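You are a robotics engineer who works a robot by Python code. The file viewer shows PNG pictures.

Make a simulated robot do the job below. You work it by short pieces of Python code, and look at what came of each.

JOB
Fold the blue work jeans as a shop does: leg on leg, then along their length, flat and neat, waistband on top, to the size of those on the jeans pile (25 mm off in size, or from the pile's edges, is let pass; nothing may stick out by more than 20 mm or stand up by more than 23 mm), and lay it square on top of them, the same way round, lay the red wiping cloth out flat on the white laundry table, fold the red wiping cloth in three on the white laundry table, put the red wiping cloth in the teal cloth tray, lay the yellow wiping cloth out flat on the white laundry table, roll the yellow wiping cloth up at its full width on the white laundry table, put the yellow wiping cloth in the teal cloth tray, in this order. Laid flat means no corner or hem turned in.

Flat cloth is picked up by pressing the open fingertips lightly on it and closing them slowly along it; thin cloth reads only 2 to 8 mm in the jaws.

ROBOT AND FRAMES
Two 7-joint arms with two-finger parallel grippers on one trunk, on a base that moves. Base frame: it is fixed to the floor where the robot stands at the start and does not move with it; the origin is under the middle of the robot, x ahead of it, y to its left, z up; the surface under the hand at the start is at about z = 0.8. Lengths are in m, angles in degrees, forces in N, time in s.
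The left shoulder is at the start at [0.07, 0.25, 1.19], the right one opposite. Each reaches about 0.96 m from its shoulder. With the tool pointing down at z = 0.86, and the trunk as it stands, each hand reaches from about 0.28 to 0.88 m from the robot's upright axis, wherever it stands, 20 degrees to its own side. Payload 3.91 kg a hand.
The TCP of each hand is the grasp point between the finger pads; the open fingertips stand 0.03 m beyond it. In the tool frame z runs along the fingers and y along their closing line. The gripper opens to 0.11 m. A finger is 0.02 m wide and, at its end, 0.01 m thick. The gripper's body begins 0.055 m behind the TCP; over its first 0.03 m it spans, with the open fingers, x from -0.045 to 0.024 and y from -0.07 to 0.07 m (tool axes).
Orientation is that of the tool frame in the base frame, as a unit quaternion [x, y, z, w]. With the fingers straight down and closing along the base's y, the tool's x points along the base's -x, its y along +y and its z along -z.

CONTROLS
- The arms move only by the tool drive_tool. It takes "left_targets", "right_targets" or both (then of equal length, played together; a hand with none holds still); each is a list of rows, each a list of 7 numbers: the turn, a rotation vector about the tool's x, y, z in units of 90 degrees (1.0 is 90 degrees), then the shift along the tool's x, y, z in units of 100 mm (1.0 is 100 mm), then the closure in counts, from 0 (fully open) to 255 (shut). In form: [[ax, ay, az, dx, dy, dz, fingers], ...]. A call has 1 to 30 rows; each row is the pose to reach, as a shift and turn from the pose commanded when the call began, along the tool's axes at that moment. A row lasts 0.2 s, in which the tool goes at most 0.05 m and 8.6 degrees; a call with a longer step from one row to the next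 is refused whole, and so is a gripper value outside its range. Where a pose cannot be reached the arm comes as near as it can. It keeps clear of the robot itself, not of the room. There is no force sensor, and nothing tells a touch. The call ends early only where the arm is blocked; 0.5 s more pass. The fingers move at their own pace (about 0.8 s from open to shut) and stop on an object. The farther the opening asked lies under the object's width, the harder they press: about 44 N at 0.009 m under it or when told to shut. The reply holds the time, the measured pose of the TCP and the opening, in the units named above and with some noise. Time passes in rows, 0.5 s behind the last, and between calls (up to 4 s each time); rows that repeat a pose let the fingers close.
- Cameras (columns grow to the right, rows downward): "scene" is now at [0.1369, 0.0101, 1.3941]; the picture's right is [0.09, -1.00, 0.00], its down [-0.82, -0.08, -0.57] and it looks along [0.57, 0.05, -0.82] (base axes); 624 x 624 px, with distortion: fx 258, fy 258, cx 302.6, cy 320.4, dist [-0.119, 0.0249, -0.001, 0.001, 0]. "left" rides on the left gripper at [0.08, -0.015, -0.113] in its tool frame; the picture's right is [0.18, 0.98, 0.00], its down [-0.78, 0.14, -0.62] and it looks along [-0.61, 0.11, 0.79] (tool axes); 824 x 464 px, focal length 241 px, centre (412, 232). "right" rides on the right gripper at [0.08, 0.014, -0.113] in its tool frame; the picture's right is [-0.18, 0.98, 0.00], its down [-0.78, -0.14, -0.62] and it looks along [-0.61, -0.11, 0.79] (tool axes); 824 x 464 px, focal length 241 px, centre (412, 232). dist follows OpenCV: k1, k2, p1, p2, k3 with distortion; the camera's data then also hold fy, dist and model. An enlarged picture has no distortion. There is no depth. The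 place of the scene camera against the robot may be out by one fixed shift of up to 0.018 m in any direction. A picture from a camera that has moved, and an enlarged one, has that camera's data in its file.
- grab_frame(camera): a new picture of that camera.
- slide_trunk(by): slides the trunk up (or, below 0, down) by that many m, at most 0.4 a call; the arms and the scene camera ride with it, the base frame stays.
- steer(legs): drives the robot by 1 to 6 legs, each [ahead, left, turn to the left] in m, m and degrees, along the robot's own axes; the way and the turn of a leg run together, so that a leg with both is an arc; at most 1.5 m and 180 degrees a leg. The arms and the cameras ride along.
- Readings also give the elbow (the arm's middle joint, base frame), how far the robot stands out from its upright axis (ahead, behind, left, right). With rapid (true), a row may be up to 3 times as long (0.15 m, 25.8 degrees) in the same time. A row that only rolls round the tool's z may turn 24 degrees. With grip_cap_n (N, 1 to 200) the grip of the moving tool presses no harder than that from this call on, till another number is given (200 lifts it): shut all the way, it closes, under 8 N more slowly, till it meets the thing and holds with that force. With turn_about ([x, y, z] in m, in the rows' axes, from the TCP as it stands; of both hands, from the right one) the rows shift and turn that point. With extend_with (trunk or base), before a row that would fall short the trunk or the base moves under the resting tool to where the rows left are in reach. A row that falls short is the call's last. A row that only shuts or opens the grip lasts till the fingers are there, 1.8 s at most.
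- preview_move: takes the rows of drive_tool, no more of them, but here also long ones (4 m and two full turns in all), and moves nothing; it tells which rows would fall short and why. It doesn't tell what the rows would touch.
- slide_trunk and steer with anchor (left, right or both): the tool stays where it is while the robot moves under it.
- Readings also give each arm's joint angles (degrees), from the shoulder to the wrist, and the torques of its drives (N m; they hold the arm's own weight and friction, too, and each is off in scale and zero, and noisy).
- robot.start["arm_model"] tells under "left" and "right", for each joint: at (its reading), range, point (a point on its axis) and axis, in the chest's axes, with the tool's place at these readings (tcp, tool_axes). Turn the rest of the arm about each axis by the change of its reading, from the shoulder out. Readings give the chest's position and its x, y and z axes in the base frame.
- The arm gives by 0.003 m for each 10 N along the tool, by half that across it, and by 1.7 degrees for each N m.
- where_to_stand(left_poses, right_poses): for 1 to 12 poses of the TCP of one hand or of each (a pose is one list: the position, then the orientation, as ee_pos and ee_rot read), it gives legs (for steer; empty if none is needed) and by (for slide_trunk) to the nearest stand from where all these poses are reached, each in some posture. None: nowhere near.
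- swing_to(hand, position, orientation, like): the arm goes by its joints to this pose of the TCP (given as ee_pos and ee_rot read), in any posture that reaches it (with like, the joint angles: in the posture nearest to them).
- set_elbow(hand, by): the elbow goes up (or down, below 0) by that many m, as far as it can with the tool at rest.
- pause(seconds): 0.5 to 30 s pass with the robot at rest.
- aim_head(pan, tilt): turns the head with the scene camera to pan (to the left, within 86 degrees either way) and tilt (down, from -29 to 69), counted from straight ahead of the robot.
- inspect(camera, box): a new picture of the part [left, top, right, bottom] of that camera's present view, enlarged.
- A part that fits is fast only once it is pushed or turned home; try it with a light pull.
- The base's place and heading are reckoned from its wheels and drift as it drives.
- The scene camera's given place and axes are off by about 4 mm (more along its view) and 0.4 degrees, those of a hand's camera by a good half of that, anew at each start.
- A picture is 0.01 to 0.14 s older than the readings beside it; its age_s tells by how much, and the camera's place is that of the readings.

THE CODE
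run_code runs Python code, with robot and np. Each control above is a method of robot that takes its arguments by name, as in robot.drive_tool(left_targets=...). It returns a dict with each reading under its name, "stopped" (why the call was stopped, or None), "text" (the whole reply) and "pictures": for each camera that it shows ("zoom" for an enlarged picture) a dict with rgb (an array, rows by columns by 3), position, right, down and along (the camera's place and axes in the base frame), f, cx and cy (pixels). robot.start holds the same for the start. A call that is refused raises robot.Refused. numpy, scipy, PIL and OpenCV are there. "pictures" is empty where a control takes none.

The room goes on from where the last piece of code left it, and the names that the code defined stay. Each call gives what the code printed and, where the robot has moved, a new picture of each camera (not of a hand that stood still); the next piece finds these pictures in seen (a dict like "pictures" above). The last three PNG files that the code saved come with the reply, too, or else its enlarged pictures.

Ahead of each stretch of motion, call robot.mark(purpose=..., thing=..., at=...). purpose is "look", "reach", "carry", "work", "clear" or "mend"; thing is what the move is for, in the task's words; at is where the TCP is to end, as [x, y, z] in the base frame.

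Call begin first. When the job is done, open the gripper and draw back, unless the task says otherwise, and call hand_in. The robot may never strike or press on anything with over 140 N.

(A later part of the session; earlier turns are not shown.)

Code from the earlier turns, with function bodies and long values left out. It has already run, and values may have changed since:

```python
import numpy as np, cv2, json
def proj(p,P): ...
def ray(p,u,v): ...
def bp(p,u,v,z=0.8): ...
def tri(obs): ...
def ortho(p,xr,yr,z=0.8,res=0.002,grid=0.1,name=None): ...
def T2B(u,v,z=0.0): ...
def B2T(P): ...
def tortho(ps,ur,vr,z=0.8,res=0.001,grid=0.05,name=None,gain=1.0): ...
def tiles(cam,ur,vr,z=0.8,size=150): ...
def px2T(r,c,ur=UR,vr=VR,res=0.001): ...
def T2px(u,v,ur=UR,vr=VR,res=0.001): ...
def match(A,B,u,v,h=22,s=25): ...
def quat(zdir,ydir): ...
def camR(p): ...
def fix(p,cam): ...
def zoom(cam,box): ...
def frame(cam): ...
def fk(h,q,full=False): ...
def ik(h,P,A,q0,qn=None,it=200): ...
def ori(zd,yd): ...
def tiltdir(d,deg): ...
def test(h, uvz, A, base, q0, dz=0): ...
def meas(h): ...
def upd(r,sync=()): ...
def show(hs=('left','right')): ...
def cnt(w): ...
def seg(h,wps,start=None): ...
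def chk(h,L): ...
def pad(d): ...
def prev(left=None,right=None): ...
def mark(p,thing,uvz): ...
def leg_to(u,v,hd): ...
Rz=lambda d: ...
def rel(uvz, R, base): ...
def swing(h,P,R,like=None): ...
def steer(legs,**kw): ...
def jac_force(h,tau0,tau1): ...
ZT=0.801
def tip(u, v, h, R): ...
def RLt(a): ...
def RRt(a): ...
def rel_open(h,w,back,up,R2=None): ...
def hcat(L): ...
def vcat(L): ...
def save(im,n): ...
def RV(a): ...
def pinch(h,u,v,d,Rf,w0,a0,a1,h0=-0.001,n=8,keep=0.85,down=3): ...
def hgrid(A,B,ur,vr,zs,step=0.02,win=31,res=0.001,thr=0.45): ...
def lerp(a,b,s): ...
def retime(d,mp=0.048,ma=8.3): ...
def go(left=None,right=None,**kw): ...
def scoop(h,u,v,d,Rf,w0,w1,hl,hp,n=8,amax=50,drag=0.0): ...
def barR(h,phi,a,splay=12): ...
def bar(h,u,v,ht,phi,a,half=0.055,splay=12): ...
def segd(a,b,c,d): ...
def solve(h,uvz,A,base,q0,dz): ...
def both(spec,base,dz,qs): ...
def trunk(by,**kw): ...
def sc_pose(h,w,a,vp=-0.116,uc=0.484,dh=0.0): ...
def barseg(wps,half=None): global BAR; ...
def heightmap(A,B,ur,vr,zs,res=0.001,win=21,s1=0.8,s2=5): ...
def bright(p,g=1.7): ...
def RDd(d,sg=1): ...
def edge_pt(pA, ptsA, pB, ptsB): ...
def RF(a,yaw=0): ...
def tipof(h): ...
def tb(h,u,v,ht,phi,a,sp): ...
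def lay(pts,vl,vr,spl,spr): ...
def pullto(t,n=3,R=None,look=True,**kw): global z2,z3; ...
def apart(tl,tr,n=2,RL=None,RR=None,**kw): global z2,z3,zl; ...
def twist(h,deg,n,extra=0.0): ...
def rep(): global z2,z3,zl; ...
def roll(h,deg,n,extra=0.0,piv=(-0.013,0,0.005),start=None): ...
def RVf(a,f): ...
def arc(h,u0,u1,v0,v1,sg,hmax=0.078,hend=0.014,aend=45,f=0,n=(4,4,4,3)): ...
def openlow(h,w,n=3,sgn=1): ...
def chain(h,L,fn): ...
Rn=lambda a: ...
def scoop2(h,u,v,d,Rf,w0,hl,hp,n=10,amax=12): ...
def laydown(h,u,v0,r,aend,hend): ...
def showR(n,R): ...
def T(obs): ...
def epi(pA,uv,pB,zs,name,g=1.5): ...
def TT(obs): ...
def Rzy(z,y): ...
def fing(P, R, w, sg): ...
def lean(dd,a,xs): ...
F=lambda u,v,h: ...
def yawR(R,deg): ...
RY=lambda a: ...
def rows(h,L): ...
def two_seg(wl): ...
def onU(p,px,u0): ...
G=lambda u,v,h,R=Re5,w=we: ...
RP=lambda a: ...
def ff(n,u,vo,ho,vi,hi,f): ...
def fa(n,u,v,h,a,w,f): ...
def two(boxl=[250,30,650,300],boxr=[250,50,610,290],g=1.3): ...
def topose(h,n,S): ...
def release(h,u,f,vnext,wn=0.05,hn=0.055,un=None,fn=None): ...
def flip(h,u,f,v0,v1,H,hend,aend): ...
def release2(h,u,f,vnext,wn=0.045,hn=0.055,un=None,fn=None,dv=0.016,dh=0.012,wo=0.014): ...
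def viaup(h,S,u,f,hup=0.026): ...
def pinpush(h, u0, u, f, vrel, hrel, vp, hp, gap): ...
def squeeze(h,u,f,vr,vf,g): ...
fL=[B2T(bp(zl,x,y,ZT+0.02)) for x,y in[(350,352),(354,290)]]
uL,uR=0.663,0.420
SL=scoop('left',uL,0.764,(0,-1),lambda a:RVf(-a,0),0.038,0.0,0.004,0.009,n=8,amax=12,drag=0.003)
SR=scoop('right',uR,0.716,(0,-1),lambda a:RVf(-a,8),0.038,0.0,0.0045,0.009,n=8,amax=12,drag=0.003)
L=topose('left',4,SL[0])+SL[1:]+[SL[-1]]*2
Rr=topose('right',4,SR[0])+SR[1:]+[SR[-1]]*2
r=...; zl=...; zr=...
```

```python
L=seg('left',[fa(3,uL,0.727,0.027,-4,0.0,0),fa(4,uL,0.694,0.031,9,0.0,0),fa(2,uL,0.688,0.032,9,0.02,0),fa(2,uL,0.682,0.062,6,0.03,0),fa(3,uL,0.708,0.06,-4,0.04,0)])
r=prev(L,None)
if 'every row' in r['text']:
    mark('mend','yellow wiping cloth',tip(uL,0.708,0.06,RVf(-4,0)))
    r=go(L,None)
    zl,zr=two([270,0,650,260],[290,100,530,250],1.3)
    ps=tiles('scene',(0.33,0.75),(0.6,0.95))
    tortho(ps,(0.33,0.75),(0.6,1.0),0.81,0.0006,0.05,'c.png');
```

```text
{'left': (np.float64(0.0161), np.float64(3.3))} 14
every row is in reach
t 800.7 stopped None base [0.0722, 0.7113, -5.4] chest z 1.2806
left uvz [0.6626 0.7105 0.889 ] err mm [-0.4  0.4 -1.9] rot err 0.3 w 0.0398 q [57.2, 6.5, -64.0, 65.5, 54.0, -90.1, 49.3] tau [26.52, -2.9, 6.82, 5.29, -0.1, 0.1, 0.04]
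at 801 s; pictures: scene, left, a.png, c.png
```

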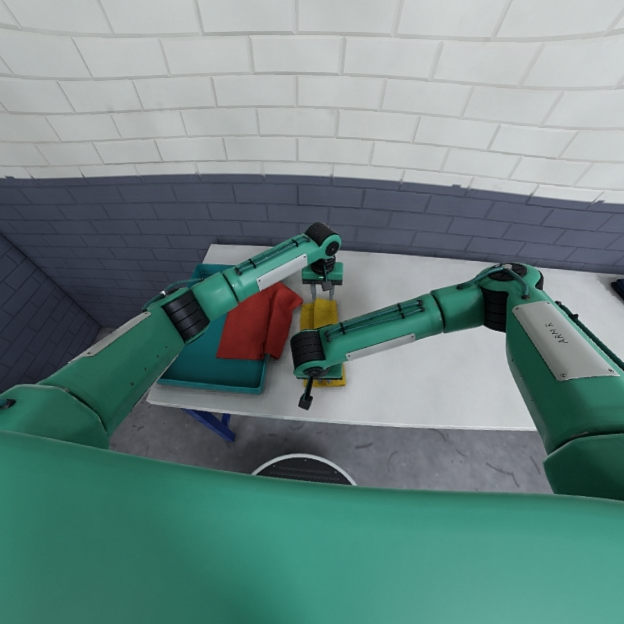

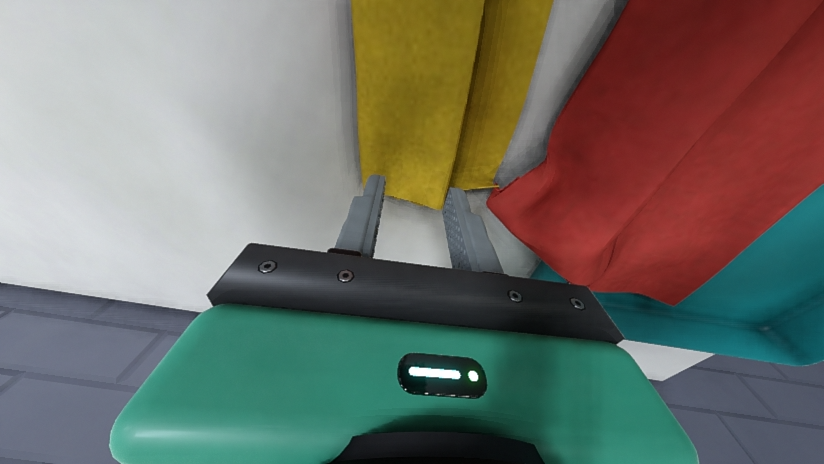

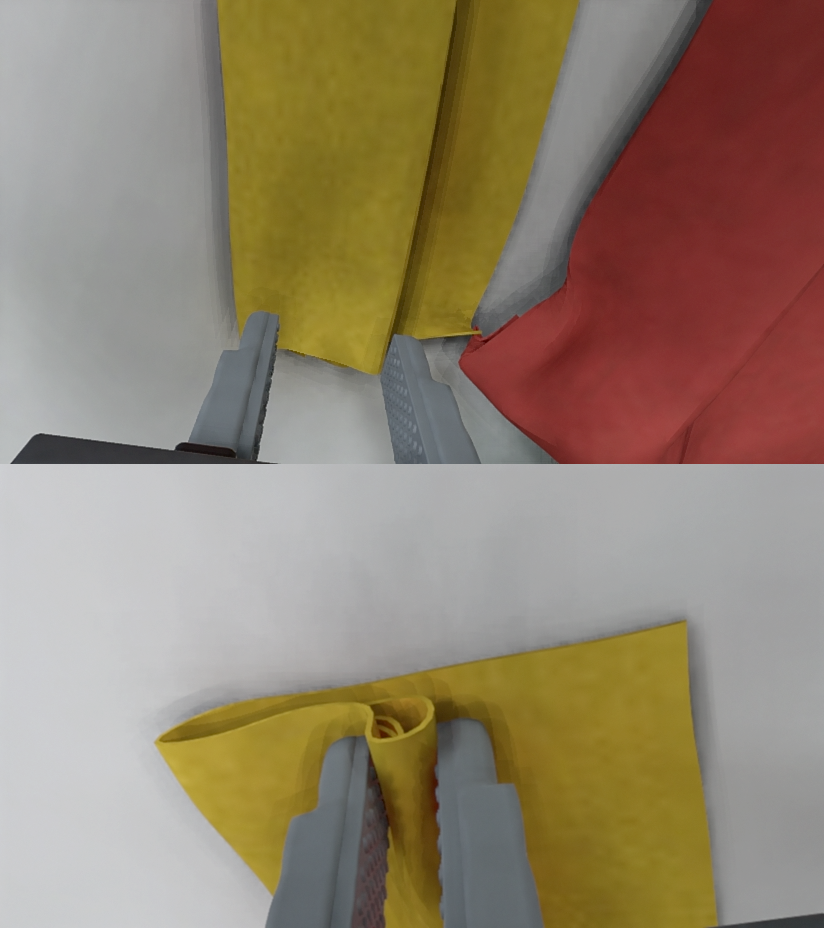

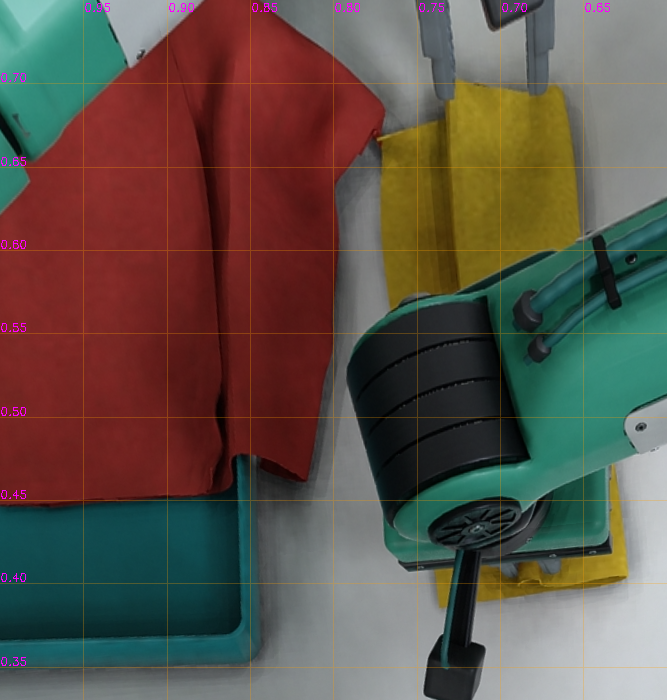

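```python
print('L front',[np.round(B2T(bp(zl,x,y,ZT+0.024)),3) for x,y in[(380,372),(400,300)]],'rear',[np.round(B2T(bp(zl,x,y,ZT+0.01)),3) for x,y in[(236,320)]])
SL=scoop('left',uL,0.738,(0,-1),lambda a:RVf(-a,0),0.048,0.0,0.004,0.009,n=8,amax=12,drag=0.008)
L=topose('left',4,SL[0])+SL[1:]+[SL[-1]]*2
r=prev(L,None)
if 'every row' in r['text']:
    mark('mend','yellow wiping cloth',tuple(B2T(SL[-1][0])))
    r=go(L,None,grip_cap_n=25)
    zl,zr=two([270,30,630,280],[290,100,530,250],1.3)
    print(tipof('left'),tipof('right'))
```

```text
L front [array([0.69 , 0.738, 0.825]), array([0.653, 0.737, 0.825])] rear [array([0.684, 0.664, 0.811])]
{'left': (np.float64(0.0135), np.float64(2.4))} 14
every row is in reach
t 803.6 stopped None base [0.0722, 0.7113, -5.4] chest z 1.2805
left uvz [0.6644 0.7039 0.8344] err mm [ 1.4 -0.6  0.1] rot err 0.4 w 0.0127 q [52.1, 6.2, -61.2, 60.8, 55.1, -80.4, 43.4] tau [24.02, -2.58, 5.49, 4.89, -0.01, 0.35, 0.04]
[0.663      0.69826113 0.805     ] [0.42       0.68126739 0.8055    ]
at 804 s; pictures: scene, left, a.png
```

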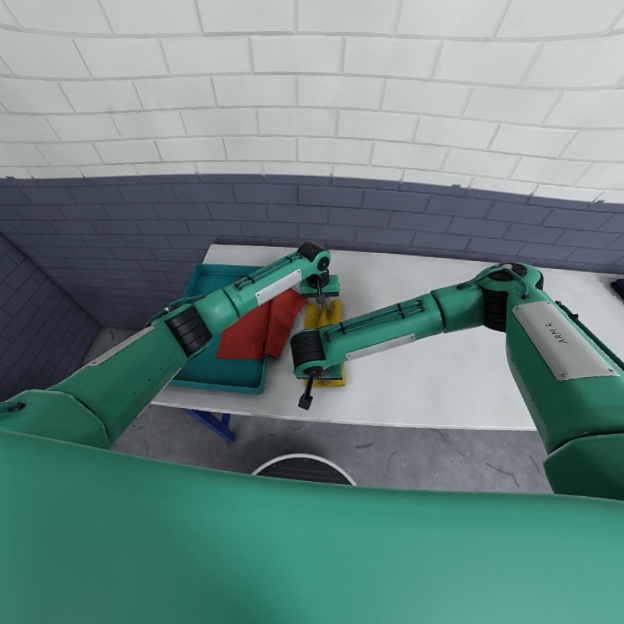

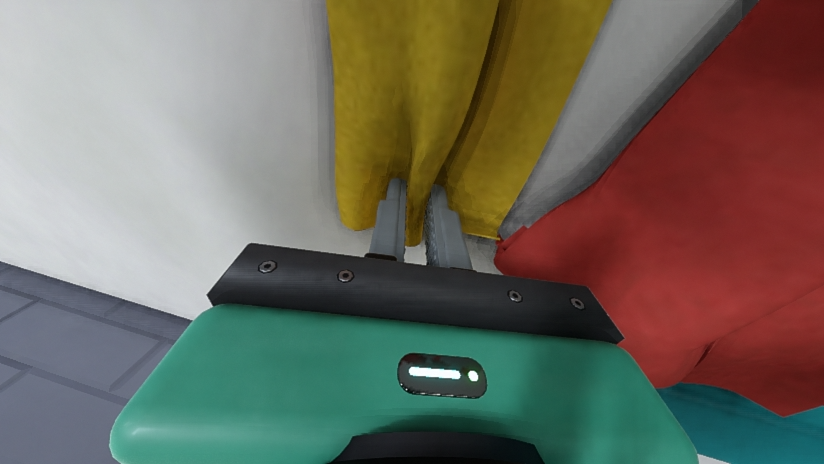

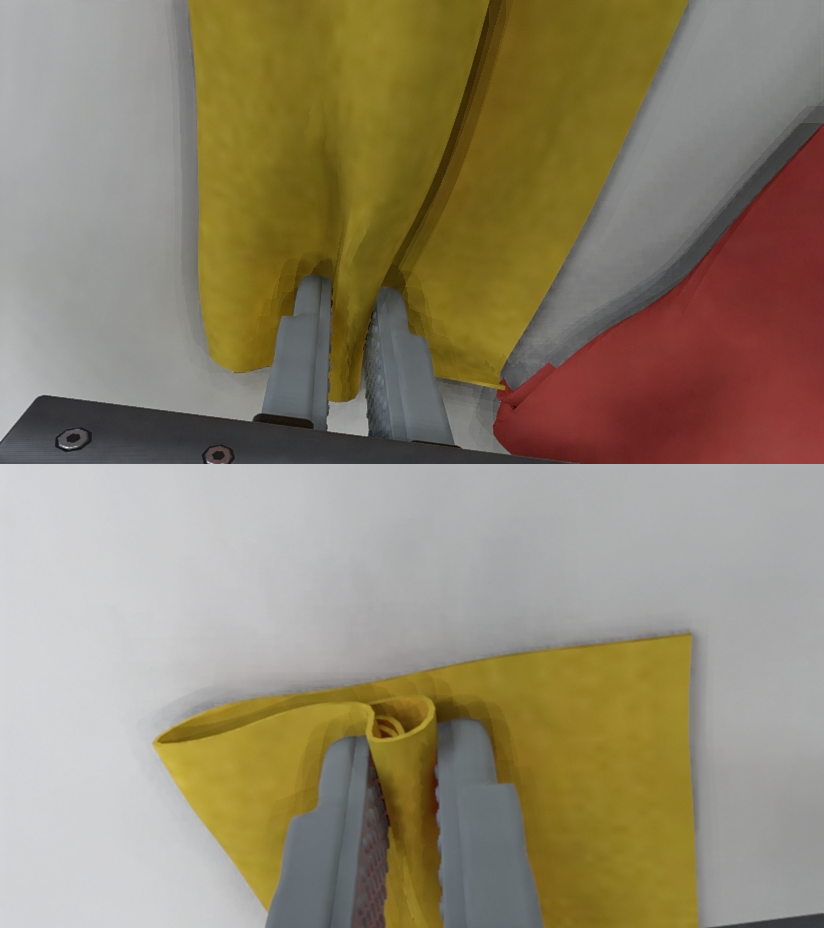

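```python
L=seg('left',[fa(3,uL,0.692,0.024,-12,0.0,0),fa(5,uL,0.648,0.033,-14,0.0,0)])
Rr=seg('right',[fa(3,uR,0.674,0.024,-12,0.0,8),fa(5,uR,0.620,0.033,-14,0.0,8)])
r=prev(L,Rr)
if 'every row' in r['text']:
    mark('mend','yellow wiping cloth',tip(uL,0.648,0.033,RVf(-14,0)))
    r=go(L,Rr)
    zl,zr=two([250,0,670,280],[290,100,550,250],1.3)
    ps=tiles('scene',(0.33,0.75),(0.55,0.9))
    tortho(ps,(0.33,0.75),(0.53,0.93),0.81,0.0006,0.05,'c.png');
```

```text
{'left': (np.float64(0.0121), np.float64(0.4)), 'right': (np.float64(0.015), np.float64(0.4))} 8
every row is in reach
t 806.4 stopped None base [0.0722, 0.7113, -5.4] chest z 1.28
left uvz [0.6625 0.6548 0.8616] err mm [-0.5 -0.5 -1.5] rot err 0.5 w 0.0127 q [54.1, 2.0, -61.3, 59.6, 55.8, -80.7, 46.1] tau [25.54, -3.14, 6.15, 6.41, -0.03, 0.27, 0.07]
right uvz [0.4141 0.6289 0.863 ] err mm [-1.7  1.7  0.2] rot err 0.3 w 0.0123 q [78.5, 21.0, -117.2, 115.9, 59.8, -83.3, 103.7] tau [20.79, 0.56, 7.68, 1.72, -0.37, -0.52, -0.16]
at 807 s; pictures: scene, right, left, a.png, c.png
```

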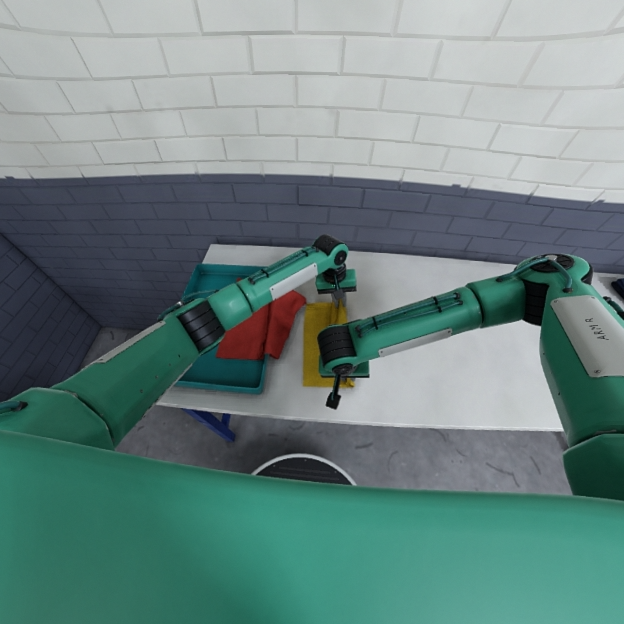

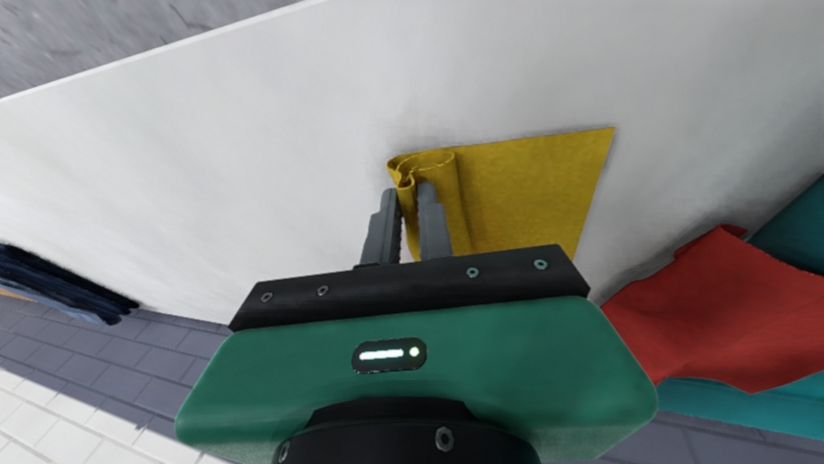

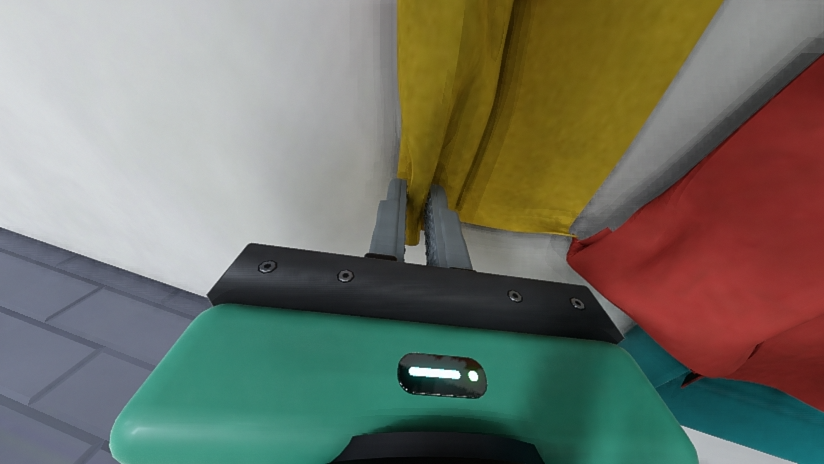

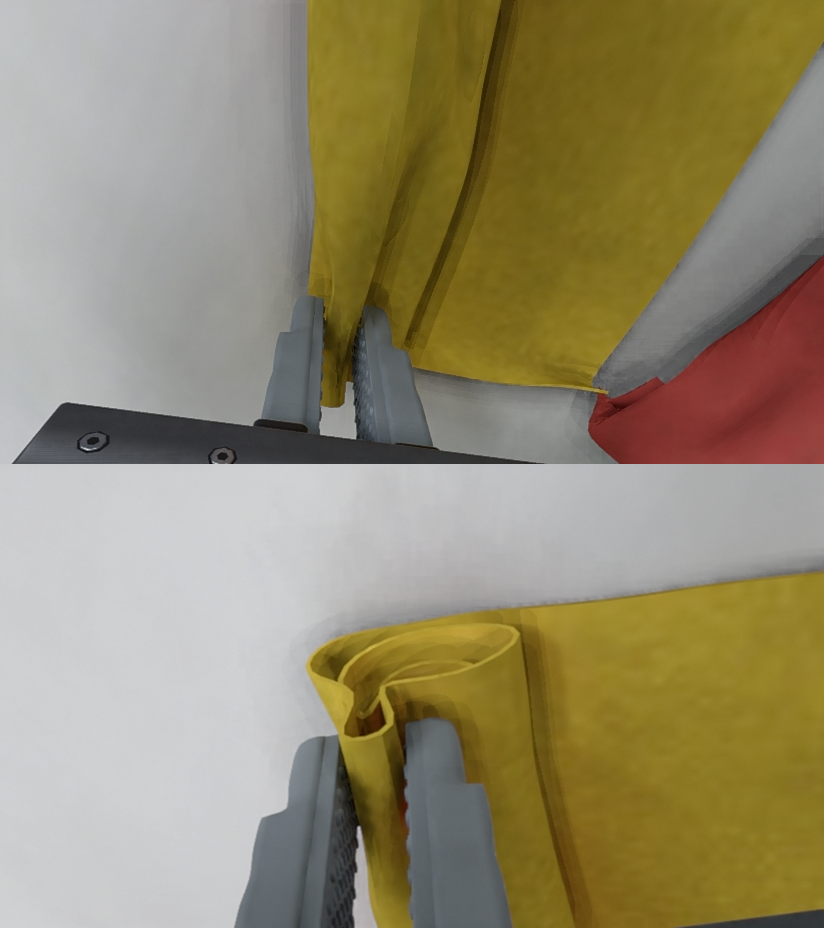

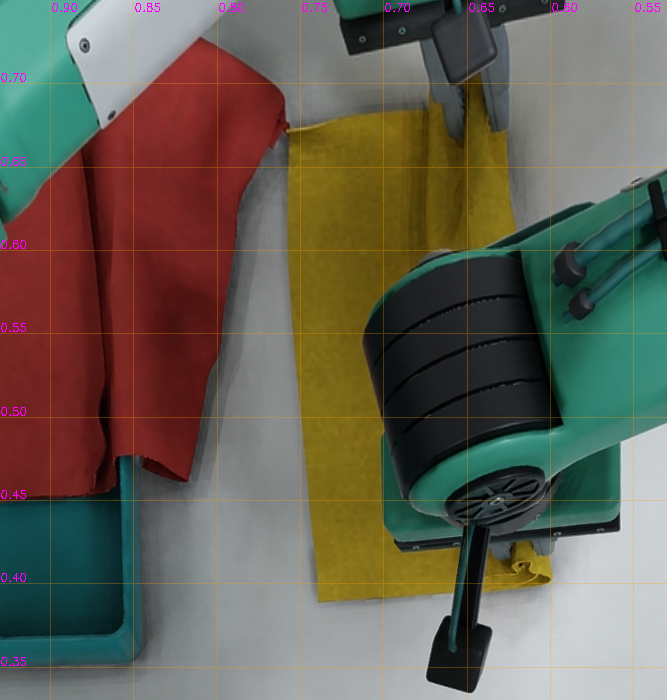

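```python
L=seg('left',[fa(4,uL,0.660,0.054,-22,0.0,0)])
Rr=seg('right',[fa(4,uR,0.630,0.054,-22,0.0,8)])
r=prev(L,Rr)
if 'every row' in r['text']:
    mark('mend','yellow wiping cloth',tip(uL,0.660,0.054,RVf(-22,0)))
    r=go(L,Rr)
    zl,zr=two([250,0,670,280],[290,100,550,250],1.3)
    ps=tiles('scene',(0.33,0.75),(0.55,0.9))
    tortho(ps,(0.33,0.75),(0.53,0.93),0.81,0.0006,0.05,'c.png');
```

```text
{'left': (np.float64(0.0063), np.float64(2.0)), 'right': (np.float64(0.006), np.float64(2.0))} 4
every row is in reach
t 807.8 stopped None base [0.0722, 0.7113, -5.4] chest z 1.28
left uvz [0.6637 0.6715 0.8818] err mm [ 0.7  0.3 -1. ] rot err 0.2 w 0.0127 q [52.1, 6.2, -56.9, 65.1, 60.1, -79.3, 43.7] tau [25.39, -2.38, 6.47, 6.67, -0.03, 0.35, 0.04]
right uvz [0.4153 0.643  0.8839] err mm [-0.5  1.9  1.4] rot err 0.1 w 0.0123 q [80.1, 15.2, -116.3, 113.3, 66.1, -91.6, 104.2] tau [20.95, 0.96, 6.98, 1.29, -0.26, -0.5, -0.21]
at 808 s; pictures: scene, right, left, a.png, c.png
```

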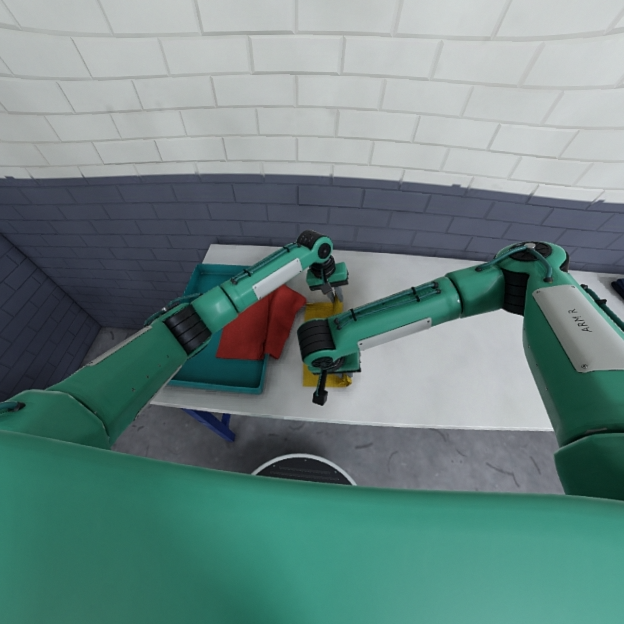

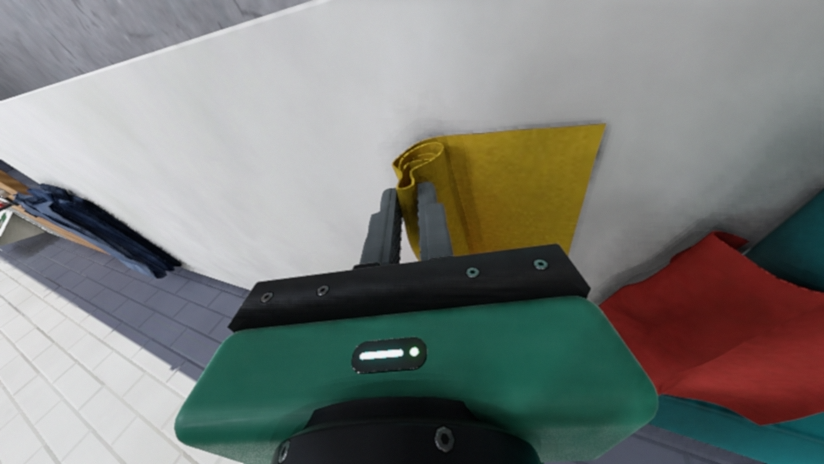

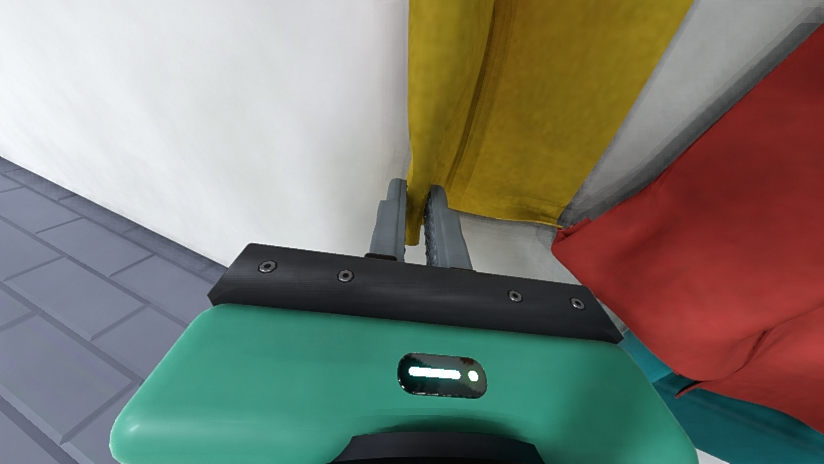

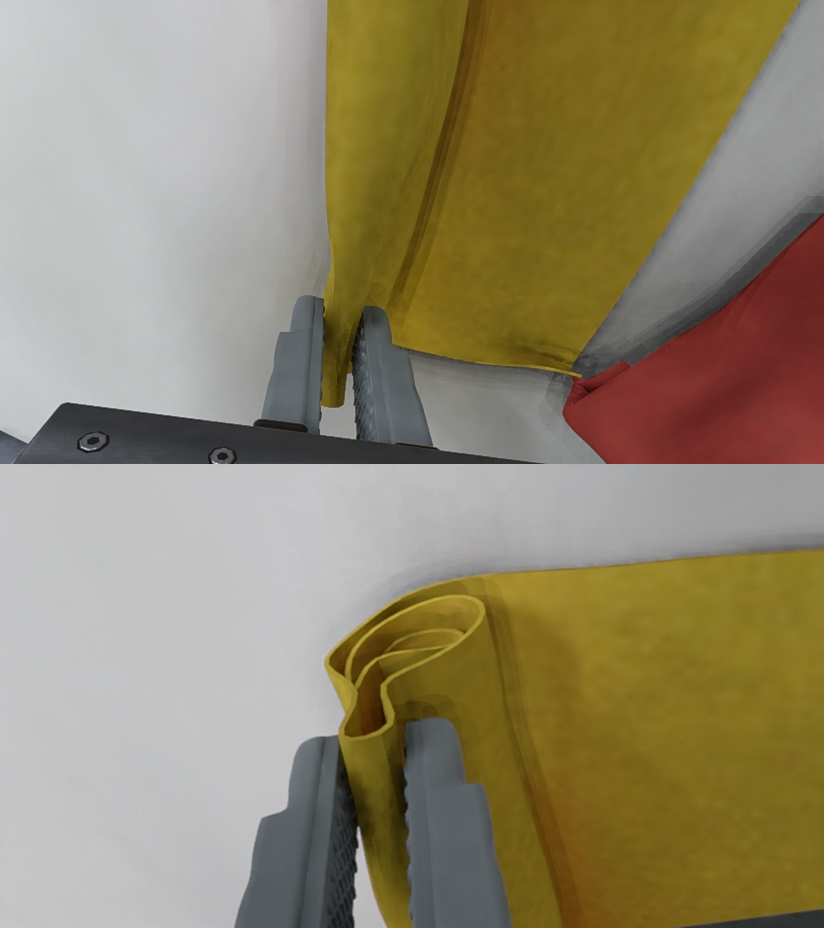

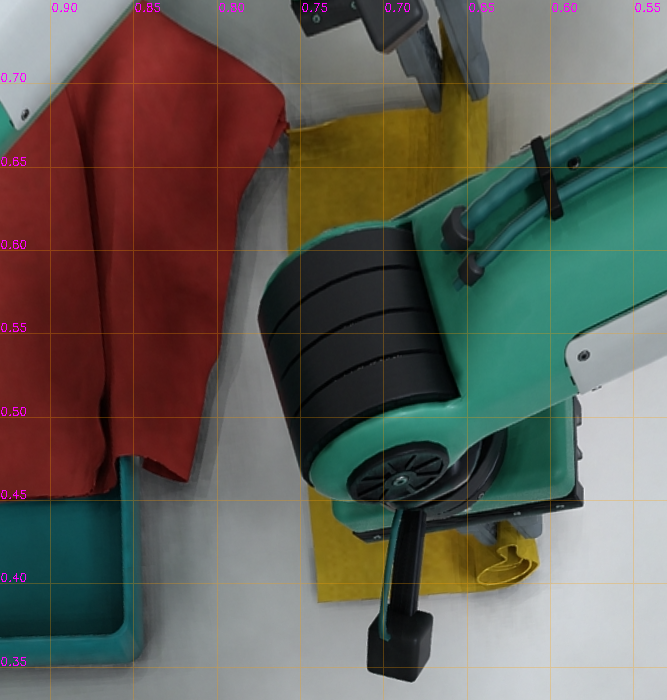

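```python
L=seg('left',[fa(3,uL,0.688,0.046,-30,0.0,0),fa(3,uL,0.700,0.023,-33,0.0,0)])
Rr=seg('right',[fa(3,uR,0.662,0.046,-32,0.0,8),fa(3,uR,0.676,0.023,-38,0.0,8)])
L=chain('left',L,lambda:seg('left',[fa(2,uL,0.701,0.026,-32,0.030,0),fa(2,uL,0.716,0.046,-28,0.034,0),fa(3,uL,0.706,0.066,-12,0.04,0),fa(3,uL,0.672,0.06,0,0.046,0)]))
Rr=chain('right',Rr,lambda:seg('right',[fa(2,uR,0.677,0.026,-37,0.030,8),fa(2,uR,0.693,0.046,-32,0.034,8),fa(3,uR,0.683,0.066,-14,0.04,8),fa(3,uR,0.650,0.06,0,0.046,8)]))
r=prev(L,Rr)
if 'every row' in r['text']:
    mark('work','yellow wiping cloth',tip(uL,0.70,0.023,RVf(-33,0)))
    r=go(L,Rr)
    zl,zr=two([270,0,650,260],[310,100,550,250],1.3)
    ps=tiles('scene',(0.33,0.75),(0.55,0.9))
    tortho(ps,(0.33,0.75),(0.53,0.93),0.81,0.0006,0.05,'c.png');
```

```text
{'left': (np.float64(0.0167), np.float64(5.3)), 'right': (np.float64(0.0165), np.float64(6.0))} 16
every row is in reach
t 811.6 stopped None base [0.0722, 0.7113, -5.4] chest z 1.2792
left uvz [0.6629 0.6731 0.8896] err mm [-0.1  1.1 -1.4] rot err 0.2 w 0.046 q [59.2, 0.3, -66.1, 59.2, 51.9, -91.8, 51.1] tau [26.12, -3.72, 6.58, 5.42, -0.19, 0.19, 0.08]
right uvz [0.4164 0.6527 0.8911] err mm [0.6 2.7 0.4] rot err 0.2 w 0.0461 q [77.3, 27.2, -111.0, 120.8, 57.2, -75.3, 102.1] tau [20.69, 1.73, 7.67, 1.61, -0.27, -0.39, -0.09]
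at 812 s; pictures: scene, right, left, a.png, c.png
```

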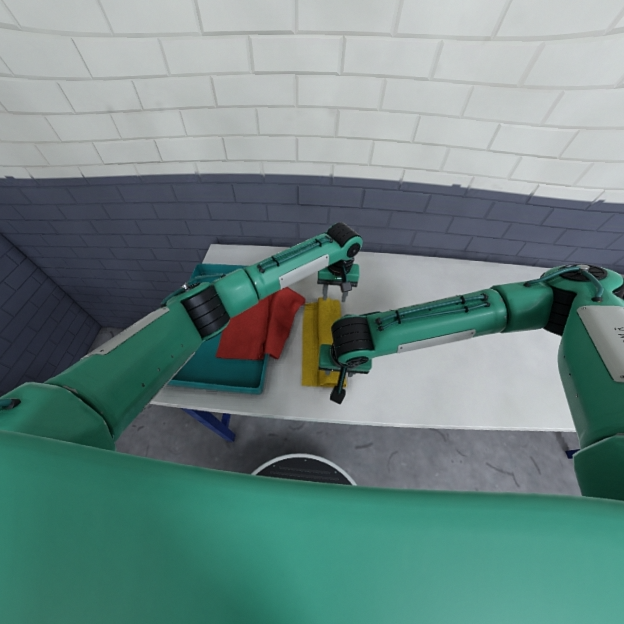

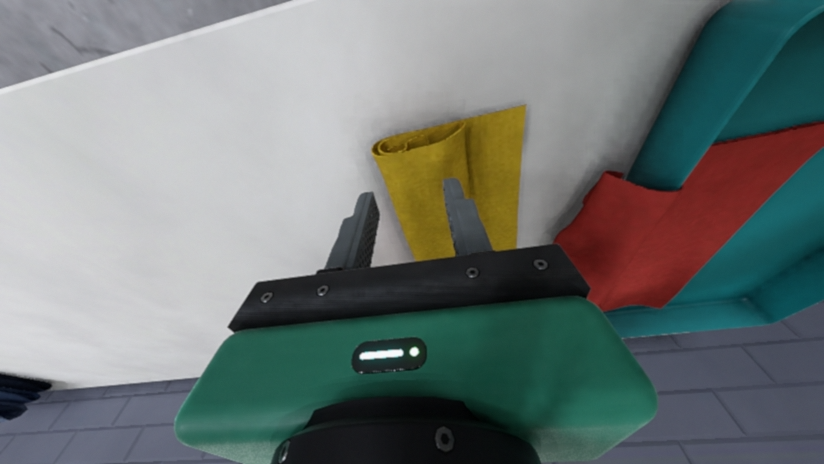

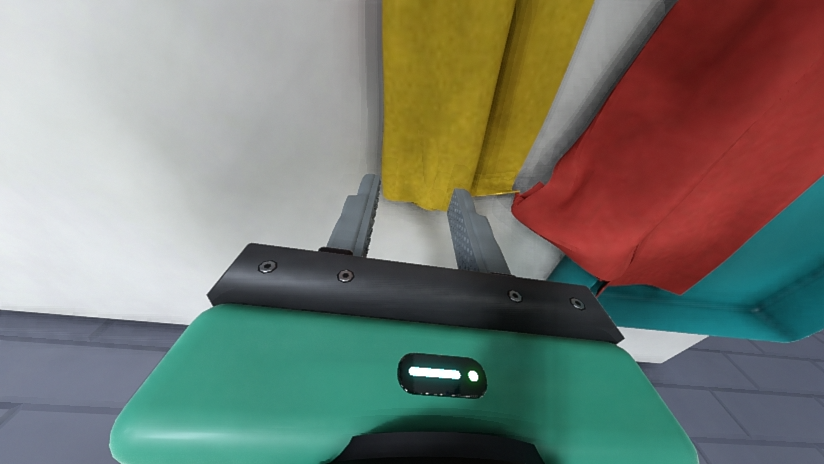

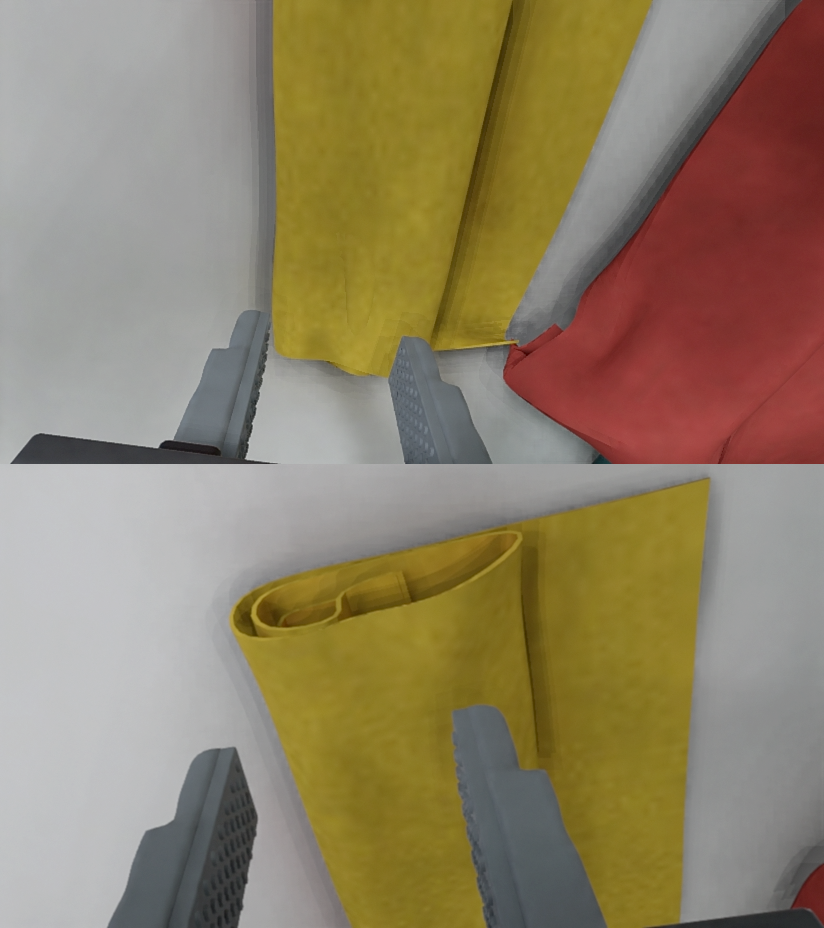

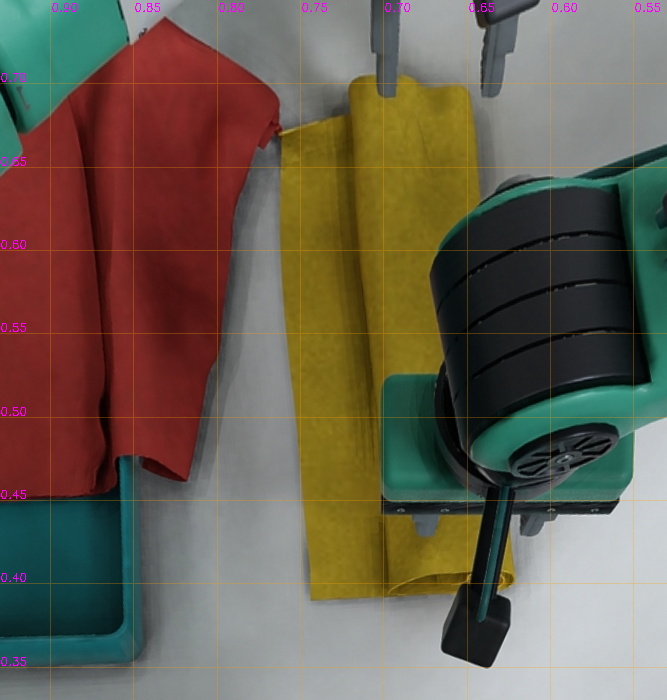

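```python
print('L rear',[np.round(B2T(bp(zl,x,y,ZT+0.012)),3) for x,y in[(273,345),(274,280)]],'R rear',[np.round(B2T(bp(zr,x,y-464,ZT+0.014)),3) for x,y in[(231,620),(262,700)]])
uL,uR=0.663,0.419
SL=scoop('left',uL,0.644,(0,1),lambda a:RVf(a,0),0.036,0.0,0.002,0.010,n=7,amax=10,drag=0.016)
SR=scoop('right',uR,0.618,(0,1),lambda a:RVf(a,8),0.036,0.0,0.004,0.012,n=7,amax=10,drag=0.018)
L=topose('left',4,SL[0])+SL[1:]+[SL[-1]];Rr=topose('right',4,SR[0])+SR[1:]+[SR[-1]]
r=prev(L,Rr)
if 'every row' in r['text']:
    mark('reach','yellow wiping cloth',tuple(B2T(SL[-1][0])))
    r=go(L,Rr,grip_cap_n=30)
    zl,zr=two([290,40,610,260],[310,100,550,250],1.3)
    print(tipof('left'),tipof('right'))
```

```text
L rear [array([0.693, 0.652, 0.813]), array([0.66 , 0.648, 0.813])] R rear [array([0.404, 0.622, 0.815]), array([0.428, 0.624, 0.815])]
{'left': (np.float64(0.0144), np.float64(2.5)), 'right': (np.float64(0.0142), np.float64(2.5))} 12
every row is in reach
t 816.0 stopped None base [0.0722, 0.7113, -5.4] chest z 1.2815
left uvz [0.6641 0.6559 0.8367] err mm [ 1.1 -2.   4.2] rot err 0.4 w 0.0065 q [59.3, -8.9, -71.7, 43.0, 46.1, -89.7, 49.2] tau [20.61, -2.43, 3.07, 2.14, -0.3, 0.31, 0.0]
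right uvz [0.4138 0.6298 0.8341] err mm [-1.  -0.1 -0.2] rot err 0.4 w 0.0133 q [70.3, 34.6, -113.0, 118.7, 46.8, -60.9, 99.1] tau [16.98, 1.16, 6.03, 3.32, 0.11, -0.05, -0.16]
[0.663      0.66309986 0.803     ] [0.419      0.63509986 0.805     ]
at 816 s; pictures: scene, right, left, a.png
```

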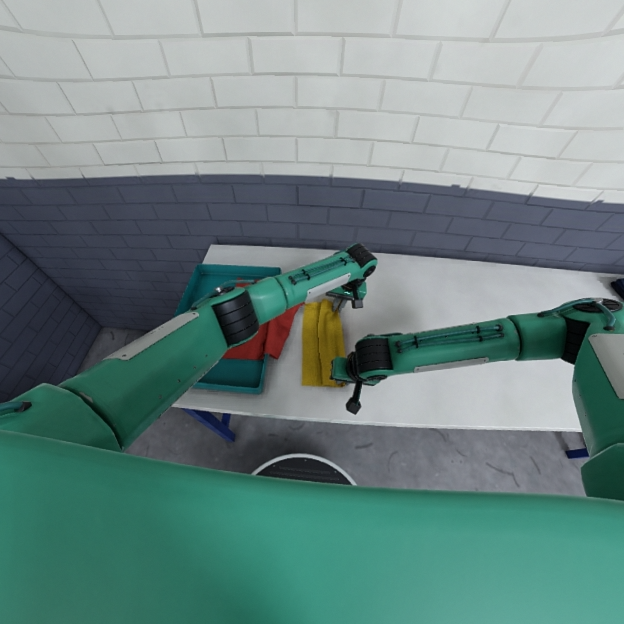

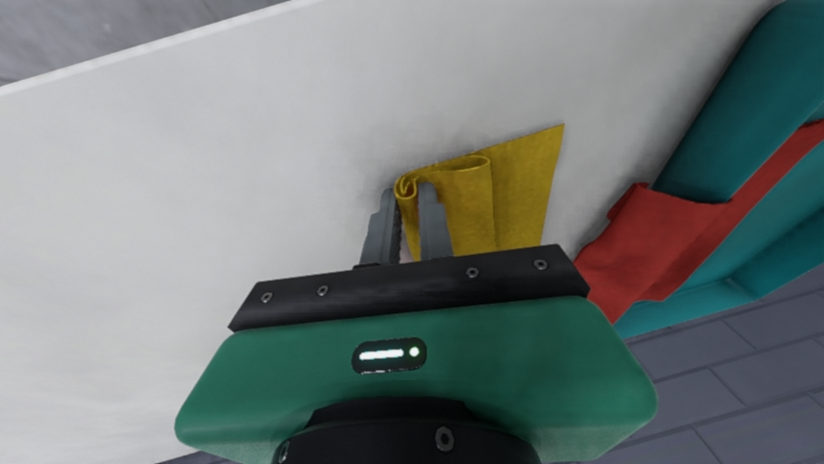

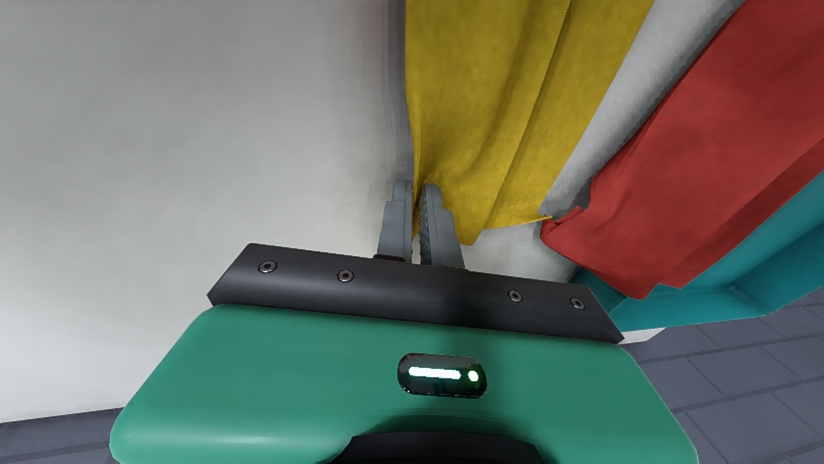

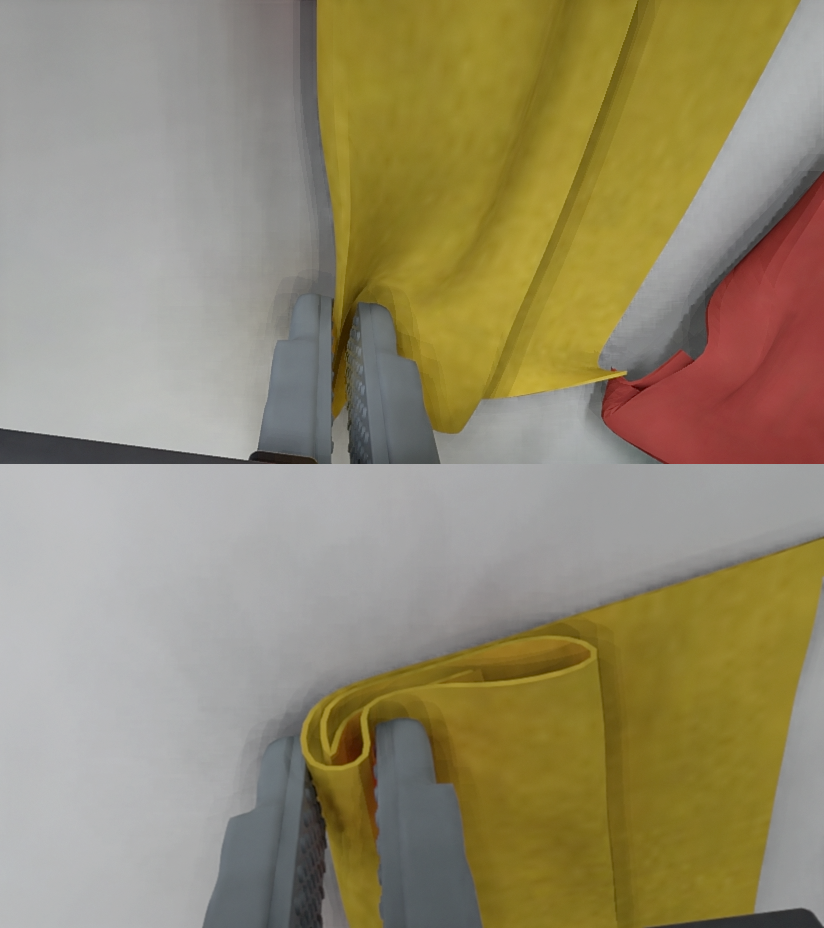

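```python
L=seg('left',[fa(3,uL,0.672,0.036,2,0.0,0),fa(4,uL,0.716,0.057,-6,0.0,0),fa(4,uL,0.708,0.032,-6,0.0,0)])
Rr=seg('right',[fa(3,uR,0.648,0.036,2,0.0,8),fa(4,uR,0.698,0.057,-6,0.0,8),fa(4,uR,0.690,0.032,-6,0.0,8)])
r=prev(L,Rr)
if 'every row' in r['text']:
    mark('work','yellow wiping cloth',tip(uL,0.708,0.032,RVf(-6,0)))
    r=go(L,Rr)
    zl,zr=two([250,0,670,280],[310,100,550,250],1.3)
    ps=tiles('scene',(0.33,0.75),(0.55,0.9))
    tortho(ps,(0.33,0.75),(0.53,0.93),0.81,0.0006,0.05,'c.png');
```

```text
{'left': (np.float64(0.0175), np.float64(2.7)), 'right': (np.float64(0.0193), np.float64(2.7))} 11
every row is in reach
t 819.1 stopped None base [0.0722, 0.7113, -5.4] chest z 1.2785
left uvz [0.6628 0.712  0.8617] err mm [-0.2  0.9 -1.1] rot err 0.2 w 0.0037 q [55.0, 6.7, -63.6, 63.9, 53.7, -86.5, 47.7] tau [25.76, -1.43, 6.96, 5.54, -0.21, 0.32, 0.02]
right uvz [0.4146 0.6954 0.8615] err mm [-0.2  2.3 -1. ] rot err 0.3 w 0.0132 q [75.2, 16.8, -112.2, 112.8, 58.6, -80.1, 104.4] tau [20.59, -0.3, 7.6, 2.18, -0.1, -0.37, -0.02]
at 819 s; pictures: scene, right, left, a.png, c.png
```

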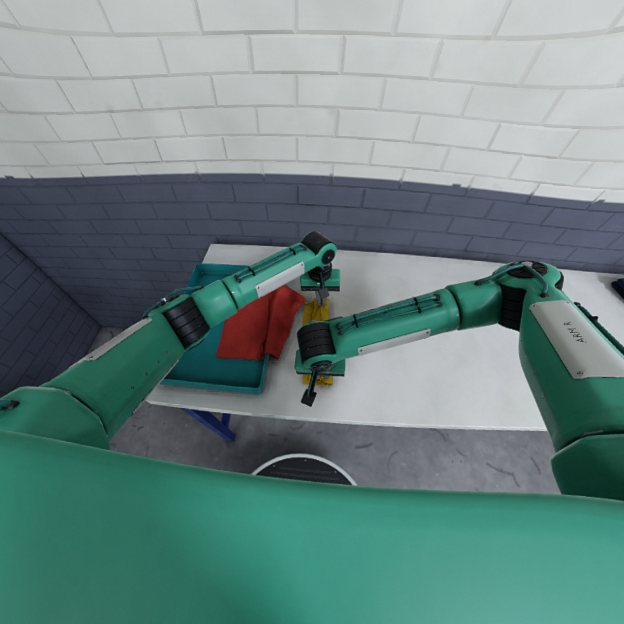

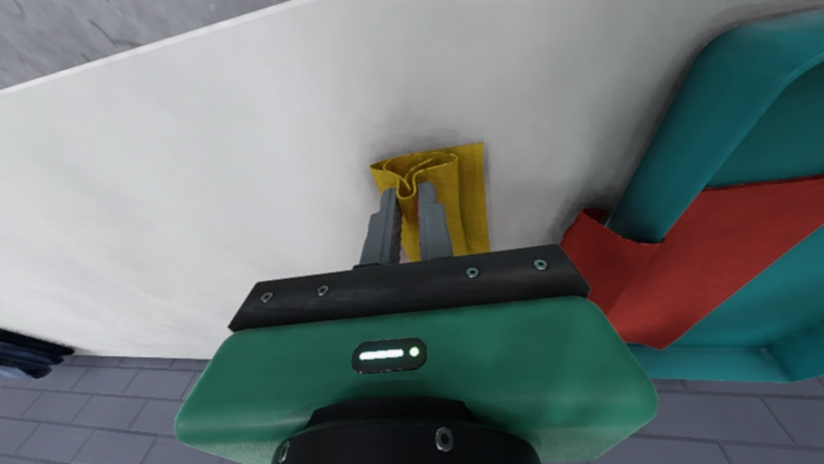

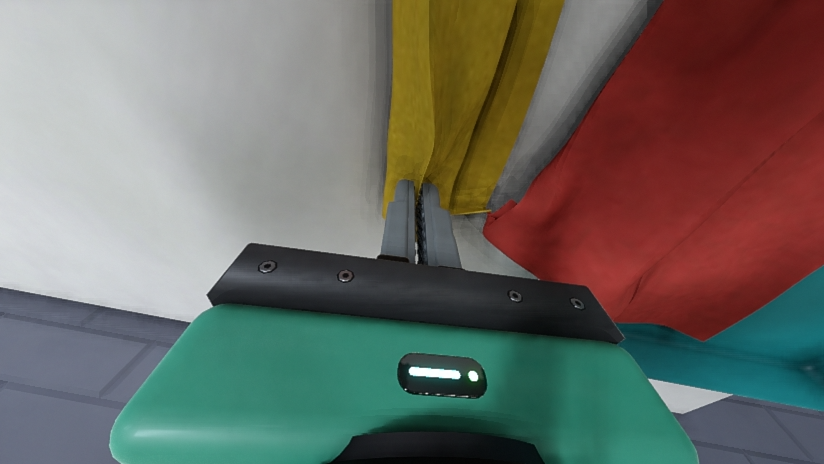

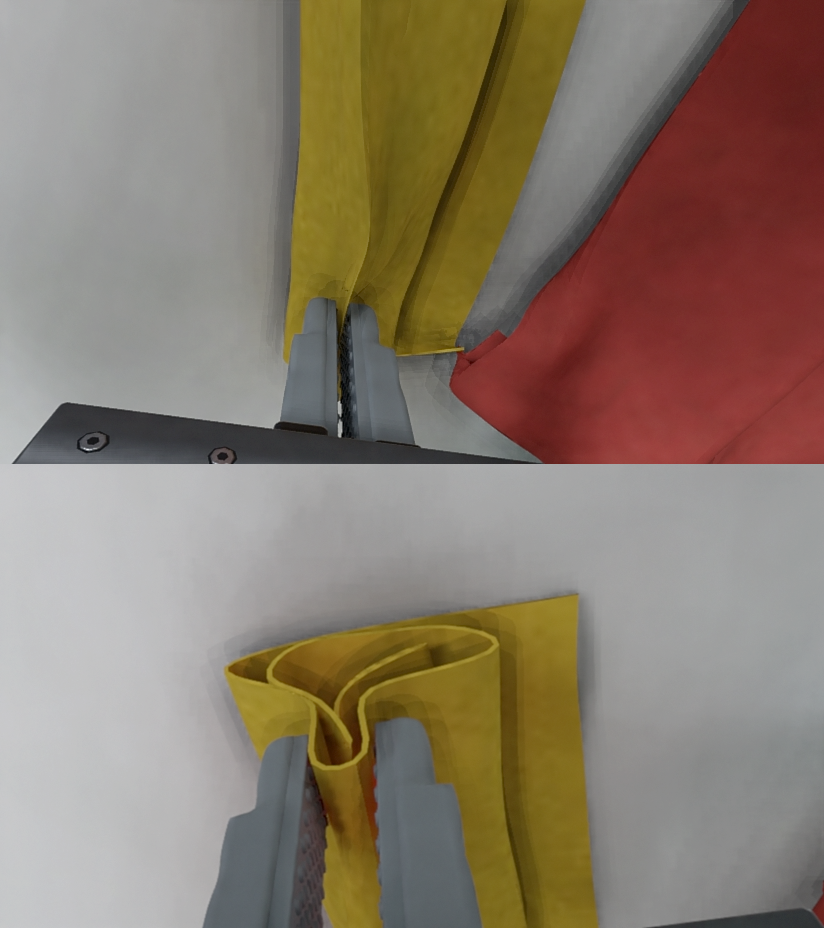

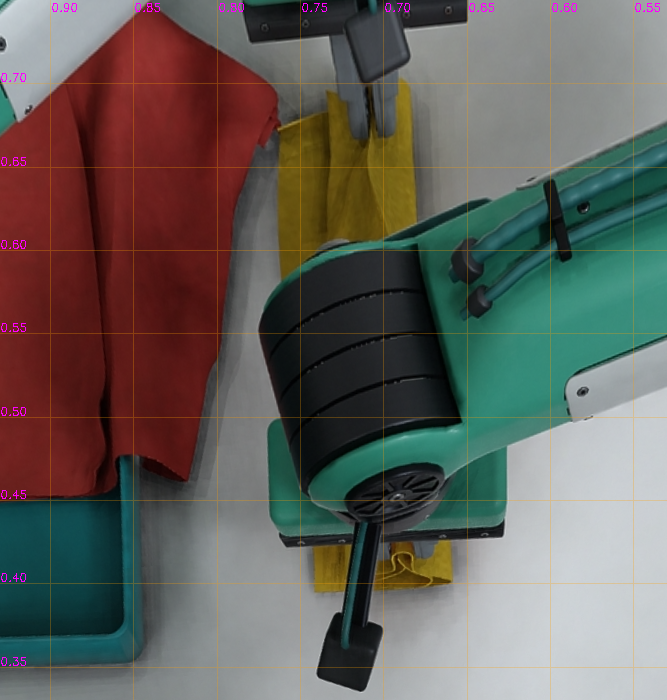

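```python
L=seg('left',[fa(3,uL,0.730,0.034,-16,0.0,0),fa(3,uL,0.750,0.024,-27,0.0,0)])
Rr=seg('right',[fa(3,uR,0.712,0.034,-18,0.0,8),fa(3,uR,0.733,0.024,-30,0.0,8)])
r=prev(L,Rr)
if 'every row' in r['text']:
    mark('work','yellow wiping cloth',tip(uL,0.750,0.024,RVf(-27,0)))
    r=go(L,Rr)
    zl,zr=two([250,0,670,280],[310,100,550,250],1.3)
    ps=tiles('scene',(0.33,0.75),(0.55,0.9))
    tortho(ps,(0.33,0.75),(0.53,0.93),0.81,0.0006,0.05,'c.png');
```

```text
{'left': (np.float64(0.0101), np.float64(3.7)), 'right': (np.float64(0.0106), np.float64(4.0))} 6
every row is in reach
t 821.0 stopped None base [0.0722, 0.7113, -5.4] chest z 1.2798
left uvz [0.6637 0.7643 0.8502] err mm [ 0.7  0.7 -1.5] rot err 0.2 w 0.003 q [46.7, 16.1, -52.5, 68.7, 65.9, -75.8, 34.5] tau [25.11, 0.53, 6.25, 6.54, -0.06, 0.44, 0.07]
right uvz [0.4146 0.7492 0.8513] err mm [-0.3  1.4  0.6] rot err 0.3 w 0.0132 q [73.8, -3.4, -115.3, 93.1, 70.2, -98.8, 102.4] tau [20.32, -2.69, 8.4, 1.48, -0.16, -0.57, -0.18]
at 821 s; pictures: scene, right, left, a.png, c.png
```

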